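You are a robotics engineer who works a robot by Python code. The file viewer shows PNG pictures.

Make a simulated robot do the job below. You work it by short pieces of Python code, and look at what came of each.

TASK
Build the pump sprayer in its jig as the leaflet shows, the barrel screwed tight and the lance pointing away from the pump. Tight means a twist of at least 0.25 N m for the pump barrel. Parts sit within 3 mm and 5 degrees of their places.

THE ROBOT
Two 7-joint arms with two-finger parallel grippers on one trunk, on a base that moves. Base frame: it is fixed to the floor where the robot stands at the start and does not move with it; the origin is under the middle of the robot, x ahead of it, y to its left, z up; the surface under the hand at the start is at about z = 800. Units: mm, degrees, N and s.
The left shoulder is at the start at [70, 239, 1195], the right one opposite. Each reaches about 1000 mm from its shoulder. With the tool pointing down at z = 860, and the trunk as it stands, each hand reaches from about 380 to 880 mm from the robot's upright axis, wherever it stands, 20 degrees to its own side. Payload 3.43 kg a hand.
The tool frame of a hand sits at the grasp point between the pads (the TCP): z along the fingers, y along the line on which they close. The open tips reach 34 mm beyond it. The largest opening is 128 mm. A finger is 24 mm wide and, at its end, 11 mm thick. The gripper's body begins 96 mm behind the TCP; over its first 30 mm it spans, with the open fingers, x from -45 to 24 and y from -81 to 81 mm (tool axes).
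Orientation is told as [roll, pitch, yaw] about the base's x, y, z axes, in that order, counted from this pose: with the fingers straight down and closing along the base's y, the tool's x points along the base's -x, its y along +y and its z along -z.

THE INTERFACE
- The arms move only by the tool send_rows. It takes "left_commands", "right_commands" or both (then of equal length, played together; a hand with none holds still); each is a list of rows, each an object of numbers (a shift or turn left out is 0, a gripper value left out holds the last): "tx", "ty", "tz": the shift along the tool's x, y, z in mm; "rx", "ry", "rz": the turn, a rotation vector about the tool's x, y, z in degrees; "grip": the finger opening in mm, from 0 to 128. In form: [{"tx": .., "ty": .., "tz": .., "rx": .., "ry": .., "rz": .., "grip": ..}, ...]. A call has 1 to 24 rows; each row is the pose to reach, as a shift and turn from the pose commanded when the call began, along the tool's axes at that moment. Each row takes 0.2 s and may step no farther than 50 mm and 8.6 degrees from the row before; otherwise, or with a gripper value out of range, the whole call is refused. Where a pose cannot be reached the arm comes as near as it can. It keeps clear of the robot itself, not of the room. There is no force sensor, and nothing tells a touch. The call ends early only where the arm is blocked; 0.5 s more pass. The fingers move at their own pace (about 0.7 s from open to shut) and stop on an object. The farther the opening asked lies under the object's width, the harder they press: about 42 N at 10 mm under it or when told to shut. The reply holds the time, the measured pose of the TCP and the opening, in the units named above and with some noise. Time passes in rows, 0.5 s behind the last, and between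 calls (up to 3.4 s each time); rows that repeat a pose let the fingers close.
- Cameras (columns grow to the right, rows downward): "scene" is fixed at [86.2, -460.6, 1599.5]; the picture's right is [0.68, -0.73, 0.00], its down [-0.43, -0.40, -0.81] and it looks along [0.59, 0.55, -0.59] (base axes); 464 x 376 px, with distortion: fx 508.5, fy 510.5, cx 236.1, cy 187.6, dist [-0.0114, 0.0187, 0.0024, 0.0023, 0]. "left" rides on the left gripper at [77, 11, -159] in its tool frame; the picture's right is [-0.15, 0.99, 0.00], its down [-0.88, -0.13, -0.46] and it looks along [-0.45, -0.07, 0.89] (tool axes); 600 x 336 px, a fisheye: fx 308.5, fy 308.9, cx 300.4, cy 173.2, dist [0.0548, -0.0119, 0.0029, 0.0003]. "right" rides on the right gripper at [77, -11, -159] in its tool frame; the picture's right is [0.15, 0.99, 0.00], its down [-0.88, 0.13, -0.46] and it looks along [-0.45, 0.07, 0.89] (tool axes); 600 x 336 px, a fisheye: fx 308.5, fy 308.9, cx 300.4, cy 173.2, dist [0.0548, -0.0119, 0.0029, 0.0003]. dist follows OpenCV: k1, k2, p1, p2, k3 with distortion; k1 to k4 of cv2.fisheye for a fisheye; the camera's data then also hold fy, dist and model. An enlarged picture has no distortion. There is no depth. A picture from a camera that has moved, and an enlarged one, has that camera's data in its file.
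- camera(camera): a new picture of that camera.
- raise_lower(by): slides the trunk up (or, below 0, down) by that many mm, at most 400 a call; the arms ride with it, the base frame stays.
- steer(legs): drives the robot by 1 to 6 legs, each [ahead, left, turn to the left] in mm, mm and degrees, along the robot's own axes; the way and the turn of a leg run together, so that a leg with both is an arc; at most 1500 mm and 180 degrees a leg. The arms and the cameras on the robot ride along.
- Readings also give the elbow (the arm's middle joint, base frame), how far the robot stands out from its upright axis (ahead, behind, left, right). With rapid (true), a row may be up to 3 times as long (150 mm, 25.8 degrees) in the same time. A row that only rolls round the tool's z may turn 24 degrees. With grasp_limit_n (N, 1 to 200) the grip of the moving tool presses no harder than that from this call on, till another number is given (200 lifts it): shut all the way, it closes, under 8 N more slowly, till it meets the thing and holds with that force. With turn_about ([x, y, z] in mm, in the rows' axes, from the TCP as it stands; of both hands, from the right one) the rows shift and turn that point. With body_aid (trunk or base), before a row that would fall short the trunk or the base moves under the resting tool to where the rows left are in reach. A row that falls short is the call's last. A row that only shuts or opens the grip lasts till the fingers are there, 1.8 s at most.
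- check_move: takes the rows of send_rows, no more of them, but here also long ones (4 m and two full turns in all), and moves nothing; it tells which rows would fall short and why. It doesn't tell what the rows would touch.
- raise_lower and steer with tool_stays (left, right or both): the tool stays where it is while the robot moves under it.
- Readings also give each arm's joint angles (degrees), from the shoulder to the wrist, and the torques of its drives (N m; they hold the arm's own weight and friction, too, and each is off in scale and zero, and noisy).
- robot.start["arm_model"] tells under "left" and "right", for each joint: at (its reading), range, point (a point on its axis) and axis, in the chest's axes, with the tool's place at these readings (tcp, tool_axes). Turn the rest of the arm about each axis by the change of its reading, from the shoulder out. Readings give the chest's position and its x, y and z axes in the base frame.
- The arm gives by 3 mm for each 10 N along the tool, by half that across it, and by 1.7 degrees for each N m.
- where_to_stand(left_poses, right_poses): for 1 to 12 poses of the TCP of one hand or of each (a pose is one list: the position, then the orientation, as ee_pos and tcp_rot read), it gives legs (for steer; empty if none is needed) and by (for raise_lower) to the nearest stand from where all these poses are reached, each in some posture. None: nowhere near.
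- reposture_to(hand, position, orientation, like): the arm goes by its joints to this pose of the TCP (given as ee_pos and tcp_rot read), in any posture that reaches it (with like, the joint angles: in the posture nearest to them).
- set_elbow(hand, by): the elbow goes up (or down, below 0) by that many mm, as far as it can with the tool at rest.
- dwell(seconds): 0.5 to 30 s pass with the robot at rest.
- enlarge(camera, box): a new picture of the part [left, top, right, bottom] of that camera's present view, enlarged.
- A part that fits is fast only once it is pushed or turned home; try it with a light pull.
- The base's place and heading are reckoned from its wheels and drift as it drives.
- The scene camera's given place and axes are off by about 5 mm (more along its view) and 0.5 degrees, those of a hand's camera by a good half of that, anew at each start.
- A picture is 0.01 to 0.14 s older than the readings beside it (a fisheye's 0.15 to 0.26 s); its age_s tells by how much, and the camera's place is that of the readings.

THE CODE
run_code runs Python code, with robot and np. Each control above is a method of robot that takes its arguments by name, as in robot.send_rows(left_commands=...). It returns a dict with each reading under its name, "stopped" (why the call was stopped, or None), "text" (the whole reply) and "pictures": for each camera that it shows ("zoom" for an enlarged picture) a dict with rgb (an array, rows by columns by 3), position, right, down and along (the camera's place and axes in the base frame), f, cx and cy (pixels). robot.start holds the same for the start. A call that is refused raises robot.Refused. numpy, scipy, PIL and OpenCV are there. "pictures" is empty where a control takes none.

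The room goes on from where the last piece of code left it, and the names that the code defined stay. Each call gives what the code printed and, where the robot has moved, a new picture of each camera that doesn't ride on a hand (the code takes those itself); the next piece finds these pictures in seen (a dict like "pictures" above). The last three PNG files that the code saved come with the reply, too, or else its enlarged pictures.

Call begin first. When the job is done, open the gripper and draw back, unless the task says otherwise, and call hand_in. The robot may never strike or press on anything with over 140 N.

Request:
begin()

```text
The code runs in /workdir/runs/start0.
time_s: 0.0
left_ee_pos: [678.9, 291.1, 1170.5]
left_tcp_rot: [0.0, 0.0, 0.2]
left_finger_gap: 128.0
left_joint angles: [102.1, 37.4, -76.6, 77.2, -84.9, 112.2, -138.0]
left_joint torques: [28.88, -3.1, 9.65, -0.12, -0.17, 0.0, -0.03]
left_elbow: [417.5, 474.4, 1277.8]
right_ee_pos: [481.9, -200.0, 1157.7]
right_tcp_rot: [0.0, 0.1, 0.0]
right_finger_gap: 127.9
right_joint angles: [95.5, 40.4, -62.0, 118.3, -70.1, 115.1, -96.6]
right_joint torques: [23.03, 1.0, 4.86, -0.42, 0.26, 0.34, 0.25]
right_elbow: [412.6, -495.0, 1243.3]
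trunk travel left (down, up): [-675.0, 265.0]
robot x, y, heading: [2.1, -3.0, -0.2]
stands out: [736.0, 299.0, 556.0, 576.0]
chest position: [5.7, -0.4, 1194.2]
chest axes: [[1.0, 0.0, -0.0044], [0.0, 1.0, -0.0001], [0.0044, 0.0001, 1.0]]
at 0 s; pictures: scene
```

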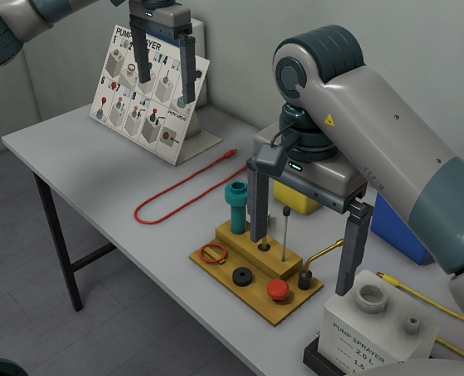

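```python
from PIL import Image
import cv2, json
print(robot.start.keys())
print(robot.start["arm_model"])
def save(p,name,scale=1):
    im=Image.fromarray(np.asarray(p['rgb']).astype(np.uint8))
    if scale!=1: im=im.resize((int(im.width*scale),int(im.height*scale)),Image.LANCZOS)
    im.save(name)
r=robot.enlarge(camera='scene',box=[80,15,220,170]); save(r['pictures']['zoom'],'a.png'); print(r['text']); print({k:v for k,v in r['pictures']['zoom'].items() if k!='rgb'}, r['pictures']['zoom']['rgb'].shape)
r=robot.camera(camera='left'); save(r['pictures']['left'],'b.png',2); print({k:v for k,v in r['pictures']['left'].items() if k!='rgb'})
r=robot.camera(camera='right'); save(r['pictures']['right'],'c.png',2)
```

```text
dict_keys(['stopped', 'text', 'time_s', 'left_ee_pos', 'left_tcp_rot', 'left_finger_gap', 'left_joint angles', 'left_joint torques', 'left_elbow', 'right_ee_pos', 'right_tcp_rot', 'right_finger_gap', 'right_joint angles', 'right_joint torques', 'right_elbow', 'trunk travel left (down, up)', 'robot x, y, heading', 'stands out', 'chest position', 'chest axes', 'pictures', 'arm_model'])
{'left': {'at': [102.14, 37.4, -76.57, 77.19, -84.88, 112.17, -138.01], 'range': [[-66.0, 170.0], [-23.0, 147.0], [-147.0, 147.0], [2.0, 144.0], [-164.0, 164.0], [-115.0, 115.0], [-172.0, 172.0]], 'point': [[64.7, 163.1, 0.7], [64.7, 239.3, 0.7], [164.5, 317.3, 22.6], [414.4, 474.2, 85.3], [509.1, 432.5, 129.4], [666.1, 290.8, 216.9], [666.6, 290.8, 161.9]], 'axis': [[0.0, -1.0, -0.0001], [-0.2146, -0.0001, 0.9767], [-0.7759, -0.6073, -0.1706], [0.3465, -0.1844, -0.9198], [-0.686, 0.6189, -0.3825], [0.6682, 0.744, 0.0055], [-0.0078, -0.0004, 1.0]], 'slides': [False, False, False, False, False, False, False], 'tcp': [668.0, 290.9, -19.1], 'tool_axes': [[-1.0, -0.0011, -0.0078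], [-0.0011, 1.0, 0.0004], [0.0078, 0.0004, -1.0]]}, 'right': {'at': [95.47, 40.36, -62.03, 118.3, -70.11, 115.11, -96.58], 'range': [[-66.0, 170.0], [-23.0, 147.0], [-147.0, 147.0], [2.0, 144.0], [-164.0, 164.0], [-115.0, 115.0], [-172.0, 172.0]], 'point': [[64.7, -163.4, 0.6], [64.7, -239.6, 0.6], [162.2, -322.8, 10.4], [406.6, -495.0, 50.3], [447.3, -406.4, 106.3], [470.3, -200.5, 203.7], [470.7, -200.5, 148.7]], 'axis': [[0.0, -1.0, -0.0001], [0.0998, 0.0001, -0.995], [0.7582, -0.6476, 0.0759], [-0.3903, -0.3575, 0.8484], [0.1004, 0.8995, 0.4252], [-0.9934, 0.1146, -0.0078], [0.0078, 0.0001, -1.0]], 'slides': [False, False, False, False, False, False, False], 'tcp': [472.1, -200.4, -32.3], 'tool_axes': [[-1.0, 0.0, -0.0078], [0.0, 1.0, 0.0001], [0.0078, 0.0001, -1.0]]}}
2.45 times; it has an f, cx and cy of its own
{'position': array([  86.2, -460.6, 1599.5]), 'right': array([ 0.6836, -0.7298,  0.    ]), 'down': array([-0.4317, -0.4044, -0.8063]), 'along': array([ 0.5885,  0.5512, -0.5915]), 'f': 1243.8, 'cx': 443.8, 'cy': 423.1, 'age_s': 0.046} (380, 464, 3)
{'position': array([ 600.6,  303. , 1328.2]), 'right': array([ 1.448e-01,  9.895e-01, -5.000e-04]), 'down': array([ 0.8812, -0.1287,  0.4548]), 'along': array([ 0.45  , -0.0663, -0.8906]), 'f': 308.5, 'cx': 300.4, 'cy': 173.2, 'fy': 308.9, 'dist': array([ 0.0548, -0.0119,  0.0029,  0.0003]), 'model': 'fisheye', 'age_s': 0.188}
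at 0 s; pictures: a.png, b.png, c.png
```

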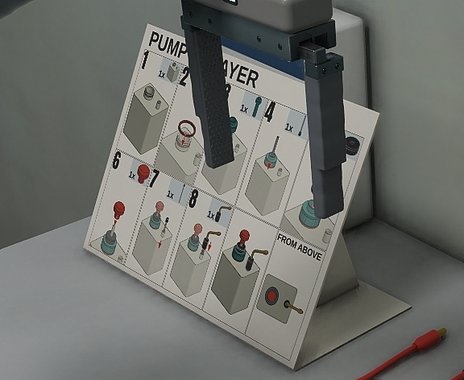

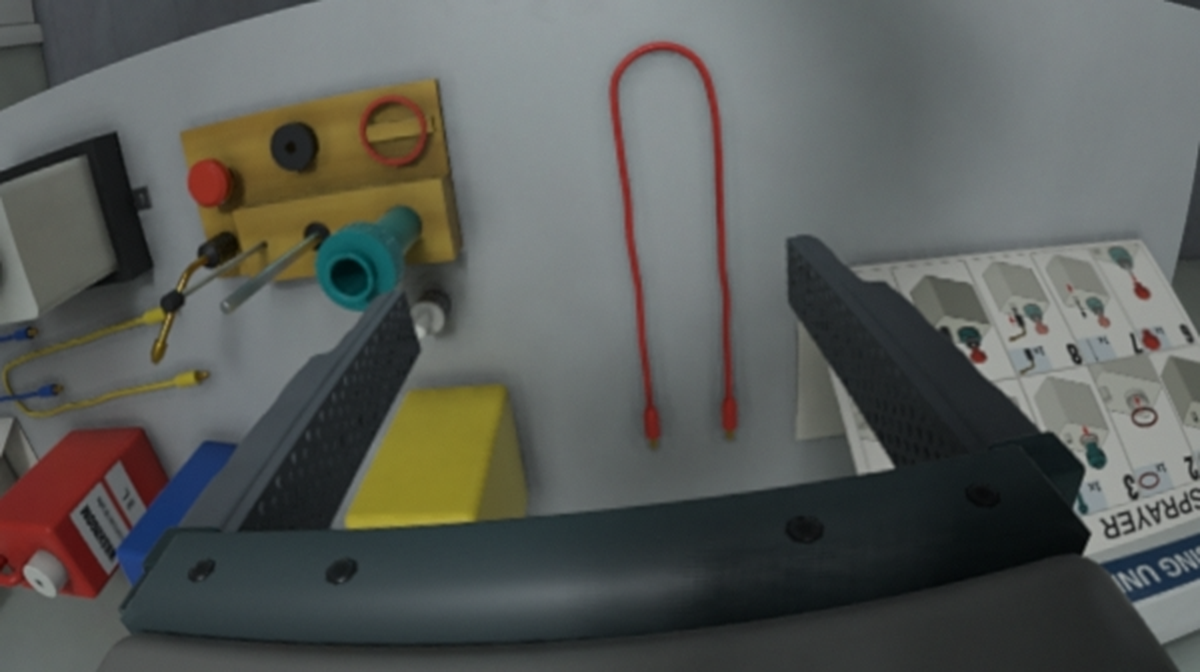

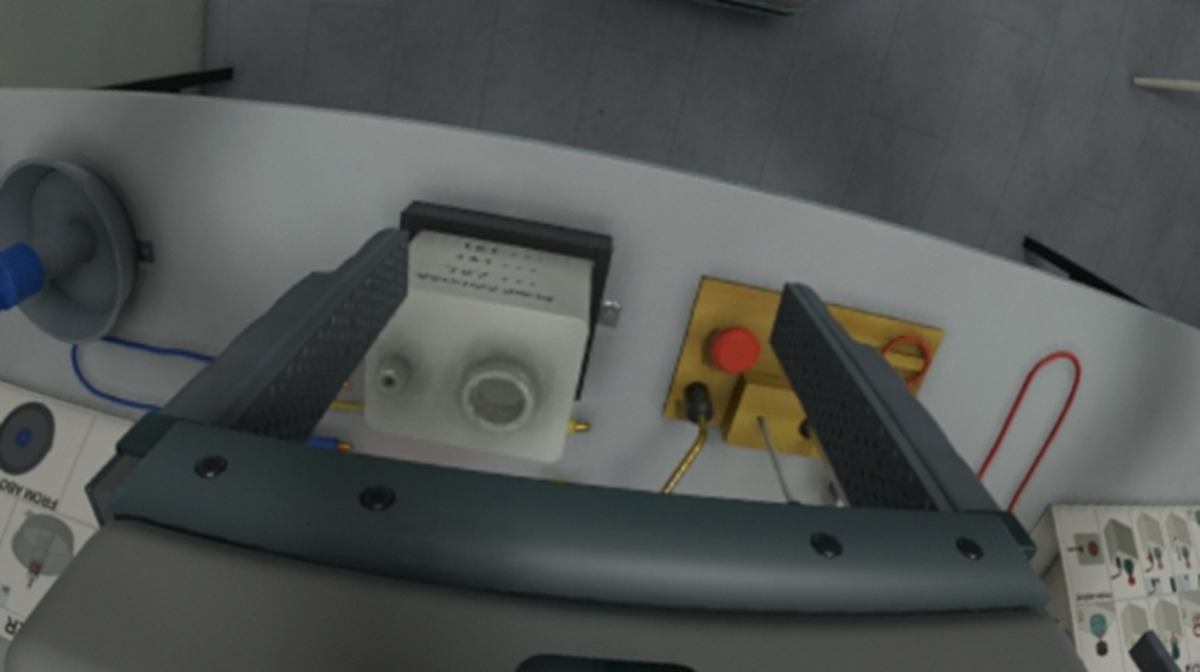

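```python
from scipy.spatial.transform import Rotation as Rot
R0=np.diag([-1.,1,-1])
def rpy2R(rpy): return Rot.from_euler('xyz',rpy,degrees=True).as_matrix()@R0
def R2rpy(R): return Rot.from_matrix(R@R0.T).as_euler('xyz',degrees=True)
S={'last':robot.start}
CMD={h:(np.array(robot.start[h+'_ee_pos'],float),rpy2R(robot.start[h+'_tcp_rot'])) for h in('left','right')}
def upd(r):
    if 'left_ee_pos' in r: S['last']=r
    return r
def meas(h):
    r=S['last']; return np.array(r[h+'_ee_pos'],float),rpy2R(r[h+'_tcp_rot'])
def sync(h=None):
    for k in ([h] if h else ['left','right']): CMD[k]=meas(k)
def st(h):
    r=S['last']; print(h,'t',r['time_s'],'pos',r[h+'_ee_pos'],'rot',r[h+'_tcp_rot'],'gap',r[h+'_finger_gap'],'| cmd',np.round(CMD[h][0],1),np.round(R2rpy(CMD[h][1]),1),'| q',r[h+'_joint angles'],'tq',r[h+'_joint torques'],'stopped',r['stopped'])
def rowof(h,p,R,grip=None):
    p0,R0_=CMD[h]
    t=R0_.T@(np.array(p)-p0); rv=Rot.from_matrix(R0_.T@R).as_rotvec(degrees=True)
    d=dict(tx=t[0],ty=t[1],tz=t[2],rx=rv[0],ry=rv[1],rz=rv[2])
    d={k:float(v) for k,v in d.items()}
    if grip is not None: d['grip']=float(grip)
    return d
def path(h,p,R,step=35,astep=7.5):
    p0,Ra=CMD[h]; p=np.array(p,float)
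    rv=Rot.from_matrix(Ra.T@R).as_rotvec()
    n=int(max(1,np.ceil(np.linalg.norm(p-p0)/step),np.ceil(np.degrees(np.linalg.norm(rv))/astep)))
    return [(p0+(p-p0)*i/n,Ra@Rot.from_rotvec(rv*i/n).as_matrix()) for i in range(1,n+1)]
def play(h,poses,grip=None,**kw):
    r=None
    for i in range(0,len(poses),22):
        ch=poses[i:i+22]
        rows=[rowof(h,p,R,grip) for p,R in ch]
        r=upd(robot.send_rows(**{h+'_commands':rows},**kw))
        CMD[h]=(np.array(ch[-1][0],float),ch[-1][1])
        if r['stopped']:
            print('STOPPED',r['stopped']); print(r['text']); sync(h); S['stop']=True; return r
    S['stop']=False
    return r
def move(h,p=None,rpy=None,R=None,d=None,grip=None,step=35,astep=7.5,quiet=False,**kw):
    if p is None: p=CMD[h][0].copy()
    if d is not None: p=np.array(p)+np.array(d)
    if R is None: R=CMD[h][1] if rpy is None else rpy2R(rpy)
    r=play(h,path(h,p,R,step,astep),grip,**kw)
    if not quiet: st(h)
    return r
def check(h,p,rpy=None,R=None):
    if R is None: R=CMD[h][1] if rpy is None else rpy2R(rpy)
    P=path(h,p,R,step=60,astep=12)
    if len(P)>24: P=path(h,p,R,step=120,astep=24)
    r=robot.check_move(**{h+'_commands':[rowof(h,a,b) for a,b in P]})
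    print(r['text']); return r
def grip(h,g,**kw):
    r=upd(robot.send_rows(**{h+'_commands':[{'grip':float(g)}]},**kw)); st(h); return r
def cam(c,name=None,scale=2):
    p=robot.camera(camera=c)['pictures'][c]
    if name: save(p,name,scale)
    return p
def zoom(c,box,name=None,scale=2):
    p=robot.enlarge(camera=c,box=[int(round(b)) for b in box])['pictures']['zoom']
    if name: save(p,name,scale)
    return p
r=move('left',[560,420,1230]); print(r['text']); print(r['pictures'].keys())
z=zoom('scene',[85,20,215,170],'a.png',3)
```

```text
left t 2.8 pos [559.1, 418.6, 1228.3] rot [0.0, 0.0, 0.2] gap 128.0 | cmd [ 560.  420. 1230.] [0.  0.  0.2] | q [125.1, 57.1, -98.7, 92.0, -69.9, 110.0, -143.0] tq [20.92, -10.97, 9.93, -1.68, -0.1, 0.05, 0.02] stopped None
time_s: 2.8
left_ee_pos: [559.1, 418.6, 1228.3]
left_tcp_rot: [0.0, 0.0, 0.2]
left_finger_gap: 128.0
left_joint angles: [125.1, 57.1, -98.7, 92.0, -69.9, 110.0, -143.0]
left_joint torques: [20.92, -10.97, 9.93, -1.68, -0.1, 0.05, 0.02]
left_elbow: [288.6, 583.2, 1339.3]
right_ee_pos: [483.4, -199.0, 1158.2]
right_tcp_rot: [0.0, 0.1, 0.0]
right_finger_gap: 127.9
right_joint angles: [95.4, 40.3, -62.1, 118.2, -70.2, 115.1, -96.7]
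right_joint torques: [24.13, 1.05, 4.28, -0.42, 0.19, 0.35, 0.22]
right_elbow: [412.6, -495.0, 1243.3]
left joints allow a turn about the tool's z of: [30.0, -320.0]
trunk travel left (down, up): [-675.0, 265.0]
robot x, y, heading: [2.1, -3.0, -0.2]
stands out: [615.0, 299.0, 659.0, 576.0]
chest position: [3.8, 0.7, 1196.7]
chest axes: [[1.0, 0.0, -0.0038], [0.0, 1.0, -0.0007], [0.0038, 0.0007, 1.0]]
dict_keys([])
at 3 s; pictures: scene, a.png
```

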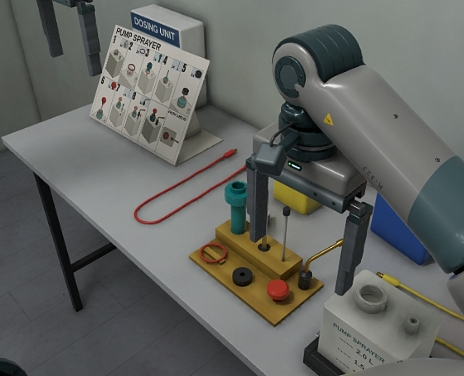

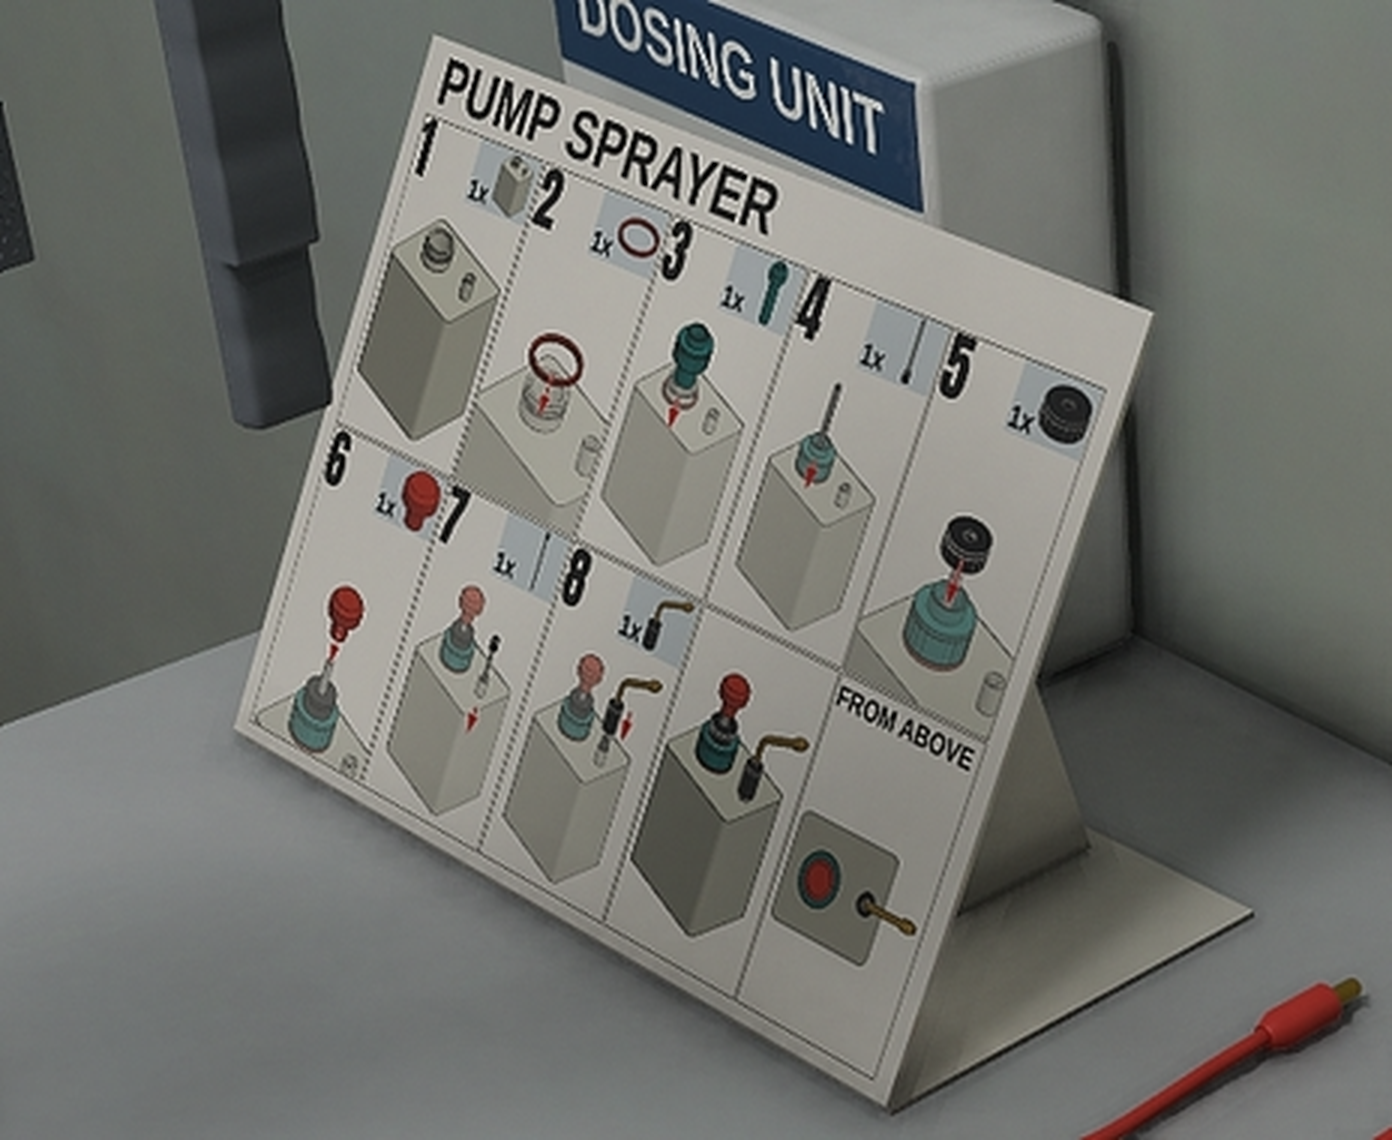

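```python
z=zoom('scene',[98,35,175,98],'a.png',3)
z=zoom('scene',[140,55,217,118],'b.png',3)
z=zoom('scene',[86,85,163,148],'c.png',3)
```

```text
at 3 s; pictures: a.png, b.png, c.png
```

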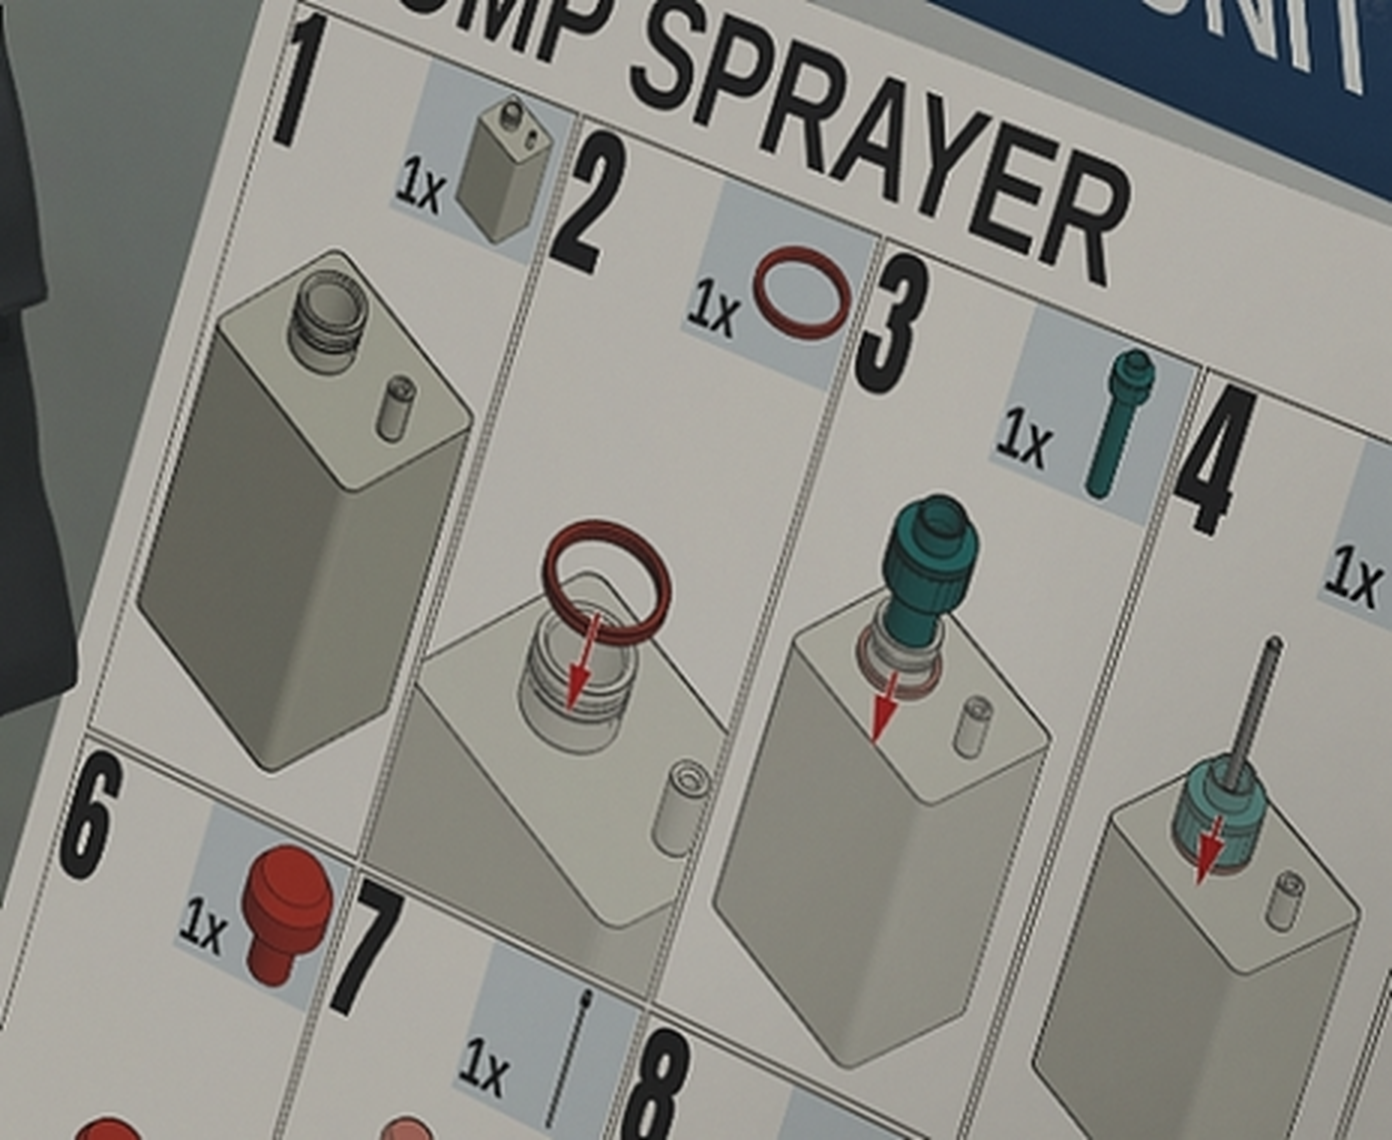

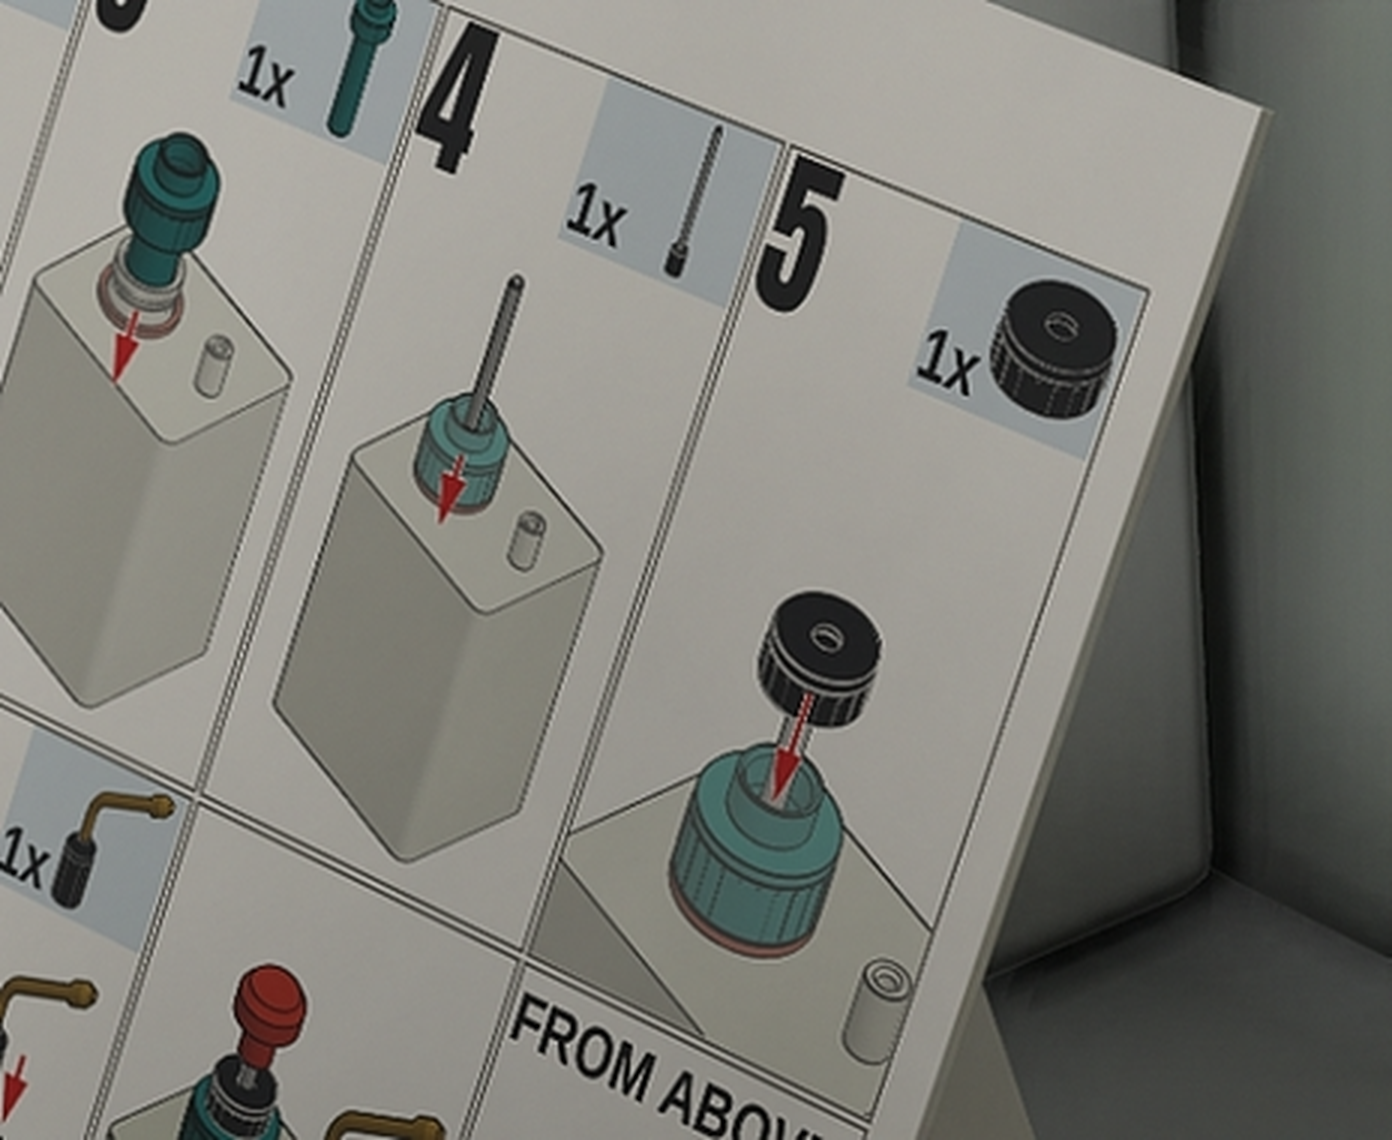

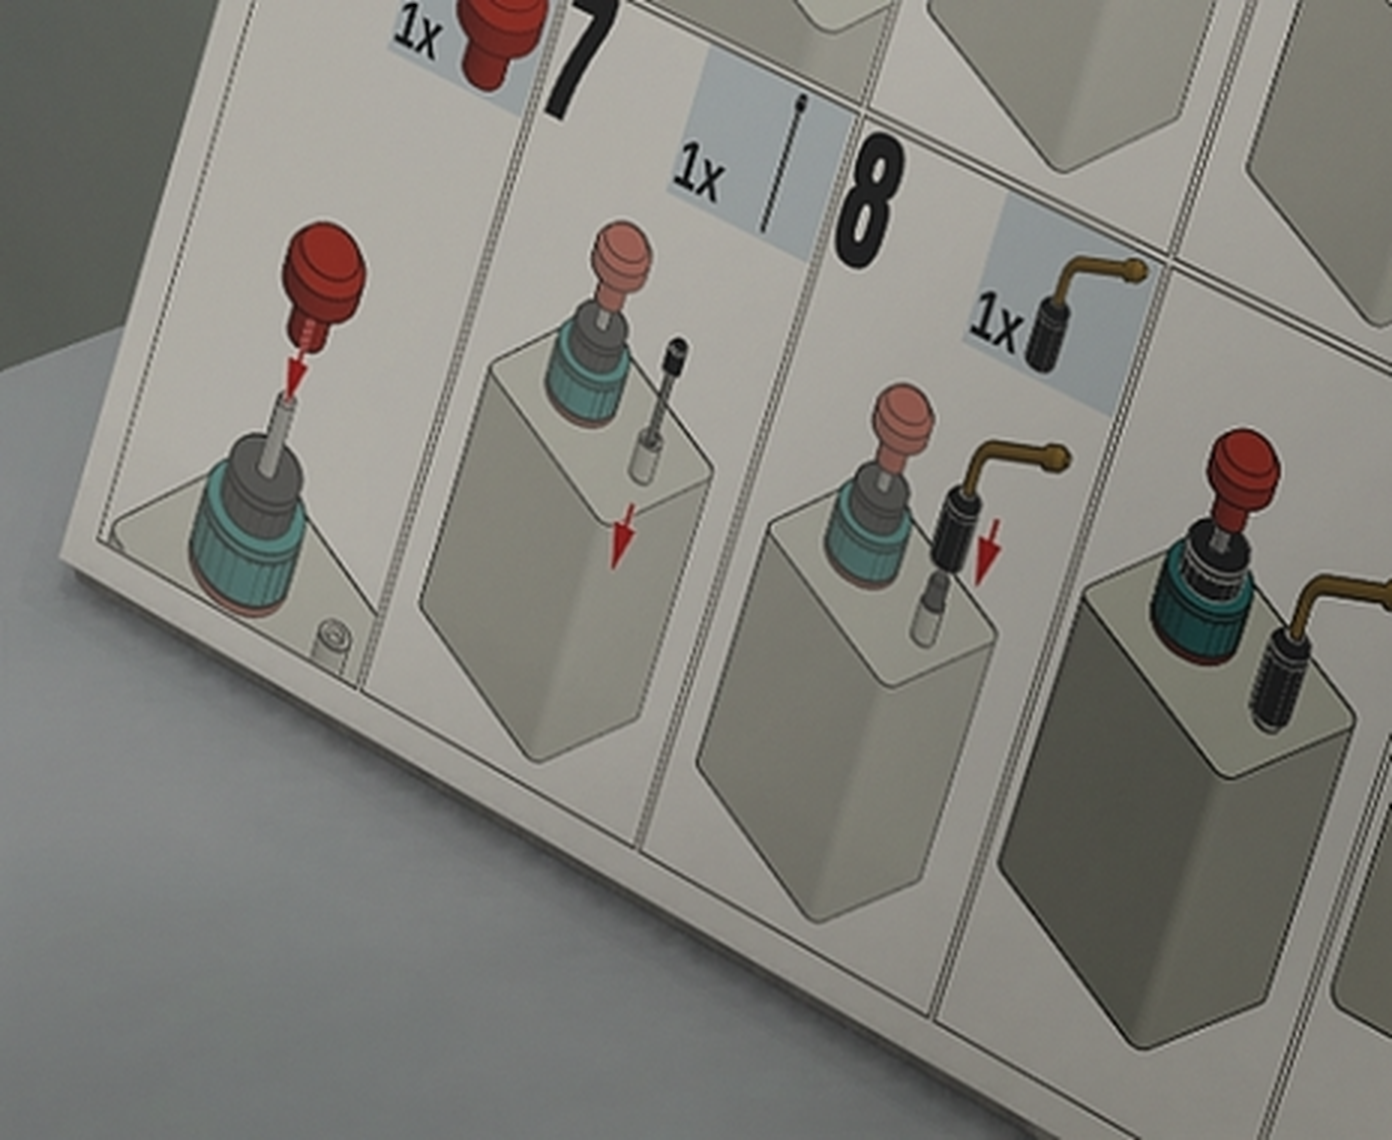

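```python
z=zoom('scene',[125,100,202,163],'a.png',3)
z=zoom('scene',[180,170,350,330],'b.png',3)
z=zoom('scene',[300,250,464,376],'c.png',3)
```

```text
at 3 s; pictures: a.png, b.png, c.png
```

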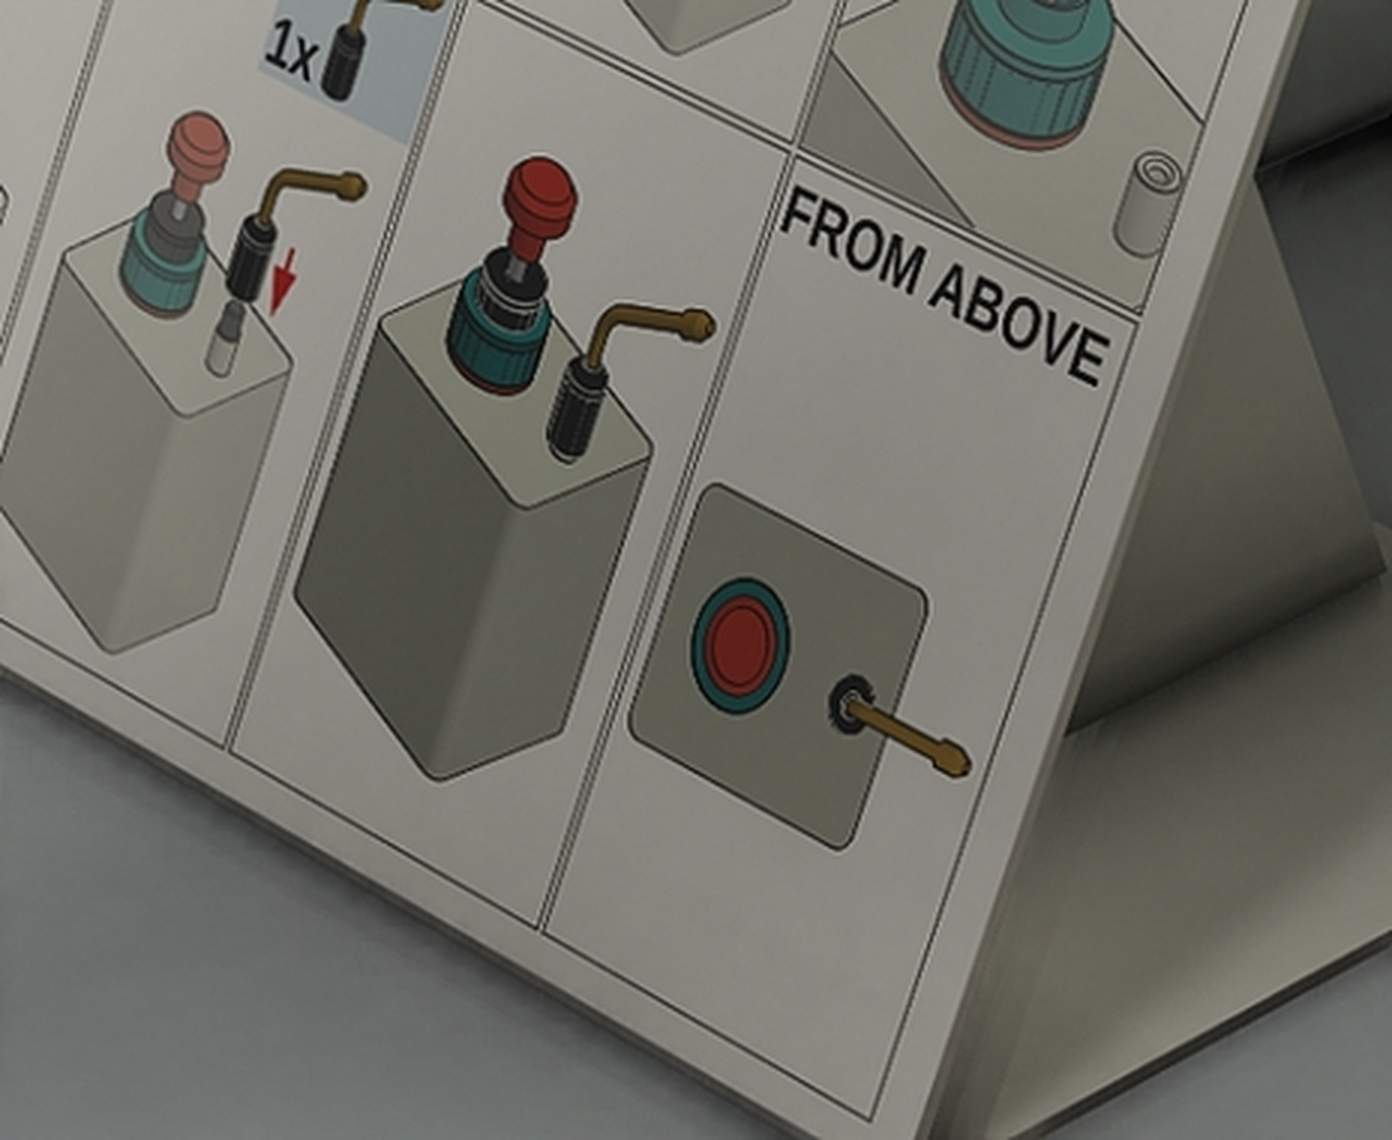

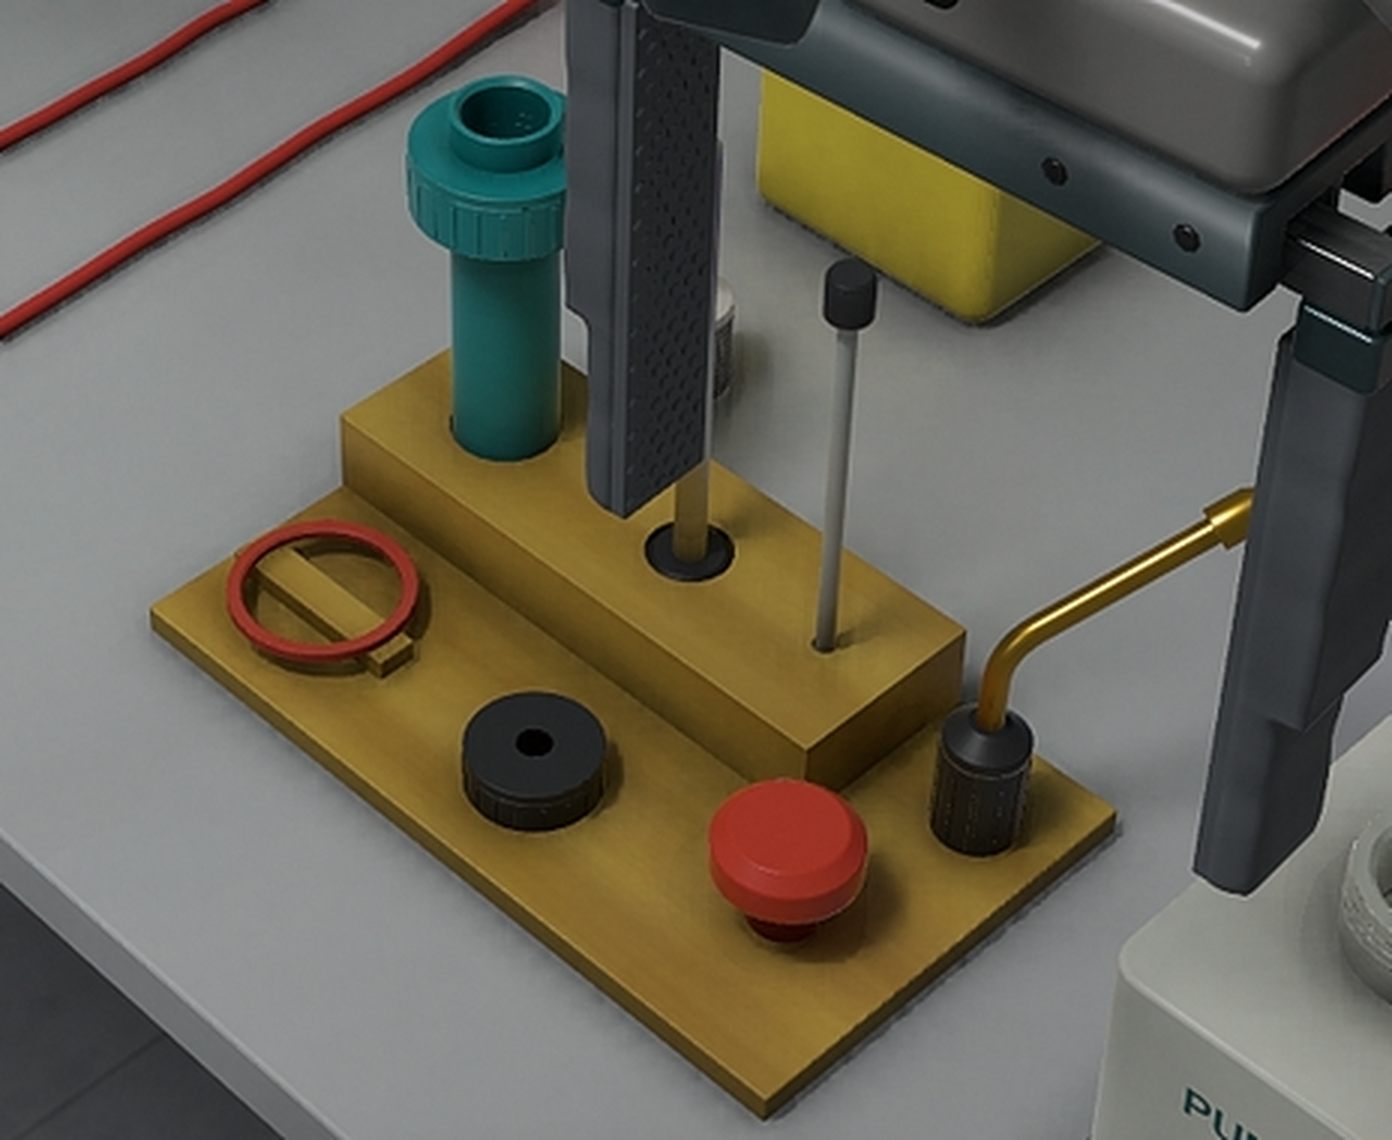

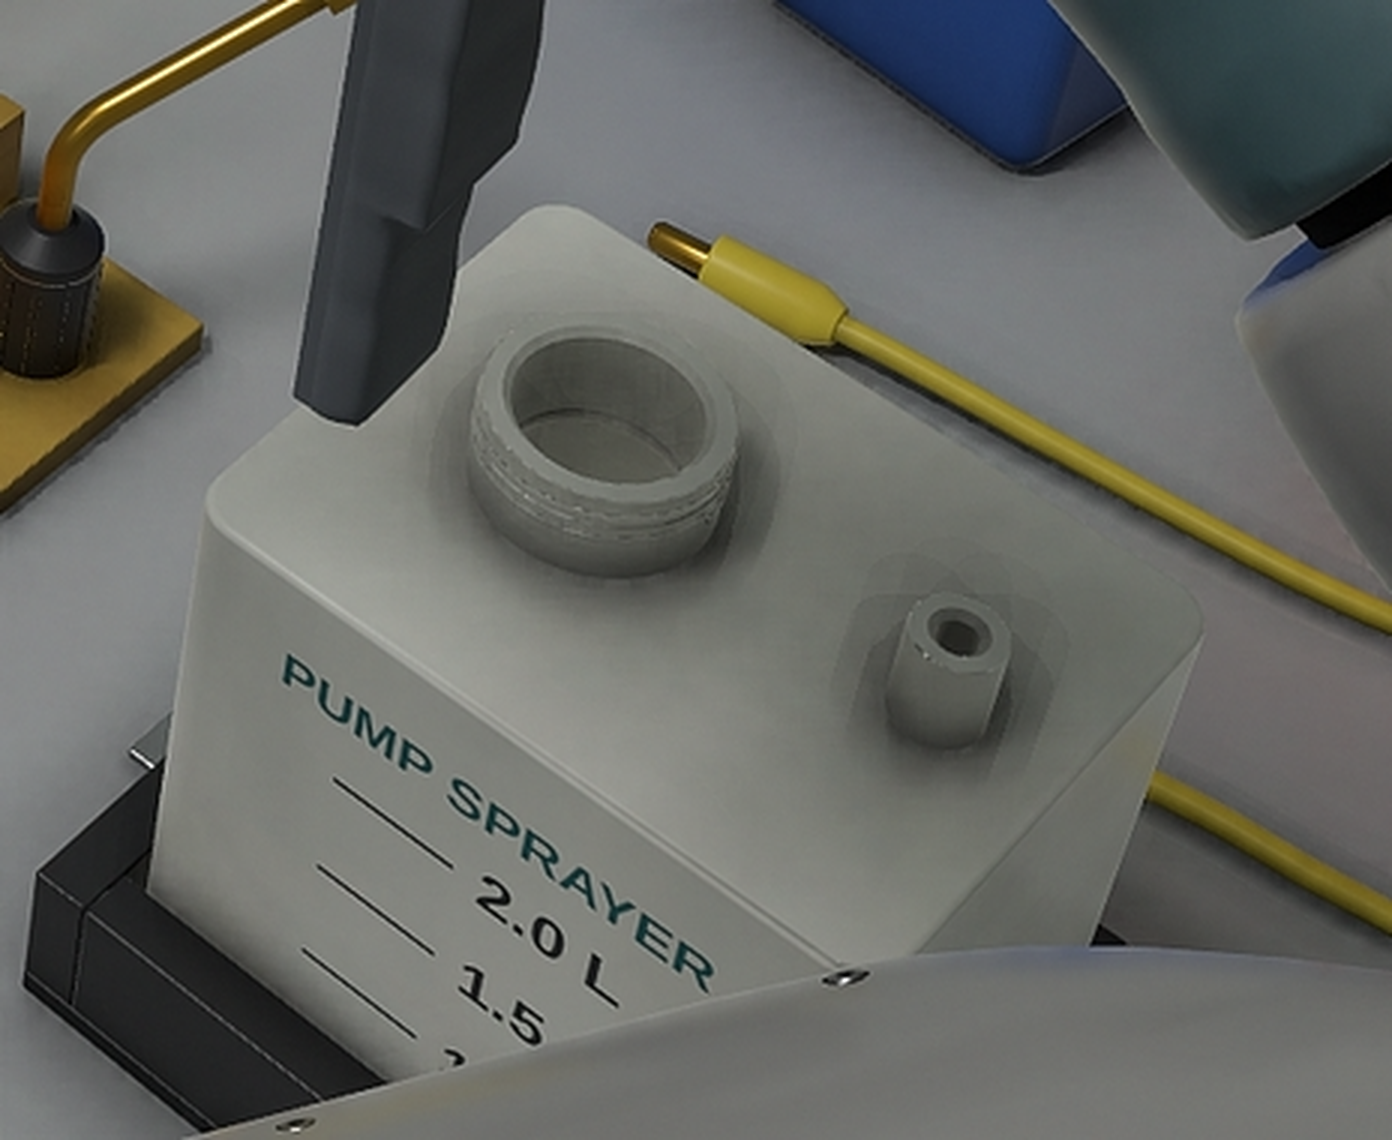

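```python
def ray(p,u,v):
    if p.get('model')=='fisheye':
        K=np.array([[p['f'],0,p['cx']],[0,p['fy'],p['cy']],[0,0,1.]])
        x,y=cv2.fisheye.undistortPoints(np.array([[[u,v]]],float),K,np.array(p['dist'],float))[0,0]
    elif 'dist' in p:
        K=np.array([[p['f'],0,p['cx']],[0,p['fy'],p['cy']],[0,0,1.]])
        x,y=cv2.undistortPoints(np.array([[[u,v]]],float),K,np.array(p['dist'],float))[0,0]
    else:
        x=(u-p['cx'])/p['f']; y=(v-p['cy'])/p.get('fy',p['f'])
    d=x*np.array(p['right'])+y*np.array(p['down'])+np.array(p['along'])
    return np.array(p['position'],float),d/np.linalg.norm(d)
def proj(p,X):
    X=np.atleast_2d(np.array(X,float))-np.array(p['position'])
    c=np.stack([X@np.array(p['right']),X@np.array(p['down']),X@np.array(p['along'])],1)
    if 'dist' in p:
        K=np.array([[p['f'],0,p['cx']],[0,p['fy'],p['cy']],[0,0,1.]])
        if p.get('model')=='fisheye':
            o=cv2.fisheye.projectPoints(c.reshape(-1,1,3),np.zeros(3),np.zeros(3),K,np.array(p['dist'],float))[0].reshape(-1,2)
        else: o=cv2.projectPoints(c.reshape(-1,1,3),np.zeros(3),np.zeros(3),K,np.array(p['dist'],float))[0].reshape(-1,2)
    else:
        o=np.stack([p['cx']+p['f']*c[:,0]/c[:,2],p['cy']+p.get('fy',p['f'])*c[:,1]/c[:,2]],1)
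    return o[0] if len(o)==1 else o
def onz(p,u,v,z):
    o,d=ray(p,u,v); return o+d*(z-o[2])/d[2]
def tri(rays):
    A=np.zeros((3,3));b=np.zeros(3)
    for o,d in rays:
        M=np.eye(3)-np.outer(d,d);A+=M;b+=M@o
    X=np.linalg.solve(A,b)
    return X,[round(float(np.linalg.norm((np.eye(3)-np.outer(d,d))@(X-o))),2) for o,d in rays]
def info(p): return {k:(np.round(v,4).tolist() if isinstance(v,np.ndarray) else v) for k,v in p.items() if k!='rgb'}
sc=cam('scene'); pr=cam('right'); print(info(sc)); print(info(pr))
print('neck',tri([ray(sc,371,293),ray(pr,249,199)]))
print('outlet',tri([ray(sc,412,321),ray(pr,194,189)]))
print('knob',tri([ray(sc,278,287),ray(pr,368,175)]))
print('tray corner',tri([ray(sc,274,323),ray(pr,352,138)]))
z=zoom('right',[175,150,305,230],'a.png',2); print(info(z),z['rgb'].shape)
z=zoom('scene',[355,275,432,338],'b.png',3)
```

```text
{'position': [86.2, -460.6, 1599.5], 'right': [0.6836, -0.7298, 0.0], 'down': [-0.4317, -0.4044, -0.8063], 'along': [0.5885, 0.5512, -0.5915], 'f': 508.5, 'cx': 236.1, 'cy': 187.6, 'fy': 510.5, 'dist': [-0.0114, 0.0187, 0.0024, 0.0023, 0.0], 'model': 'radial', 'age_s': 0.02}
{'position': [406.4, -212.2, 1317.4], 'right': [-0.1469, 0.9891, -0.0007], 'down': [0.8816, 0.1312, 0.4535], 'along': [0.4486, 0.0661, -0.8913], 'f': 308.5, 'cx': 300.4, 'cy': 173.2, 'fy': 308.9, 'dist': [0.0548, -0.0119, 0.0029, 0.0003], 'model': 'fisheye', 'age_s': 0.219}
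neck (array([ 607.87606879, -246.46842972, 1012.03708088]), [4.99, 4.99])
outlet (array([ 609.05543647, -315.66108542, 1004.46563649]), [4.47, 4.47])
knob (array([596.34028336, -84.11245835, 917.91989941]), [0.95, 0.95])
tray corner (array([ 556.74685952, -110.70645525,  877.58164757]), [0.34, 0.34])
{'position': [406.4, -212.2, 1317.4], 'right': [-0.1469, 0.9891, -0.0007], 'down': [0.8816, 0.1312, 0.4535], 'along': [0.4486, 0.0661, -0.8913], 'f': 1345.7, 'cx': 579.4, 'cy': 221.9, 'age_s': 0.219} (600, 600, 3)
at 3 s; pictures: a.png, b.png
```

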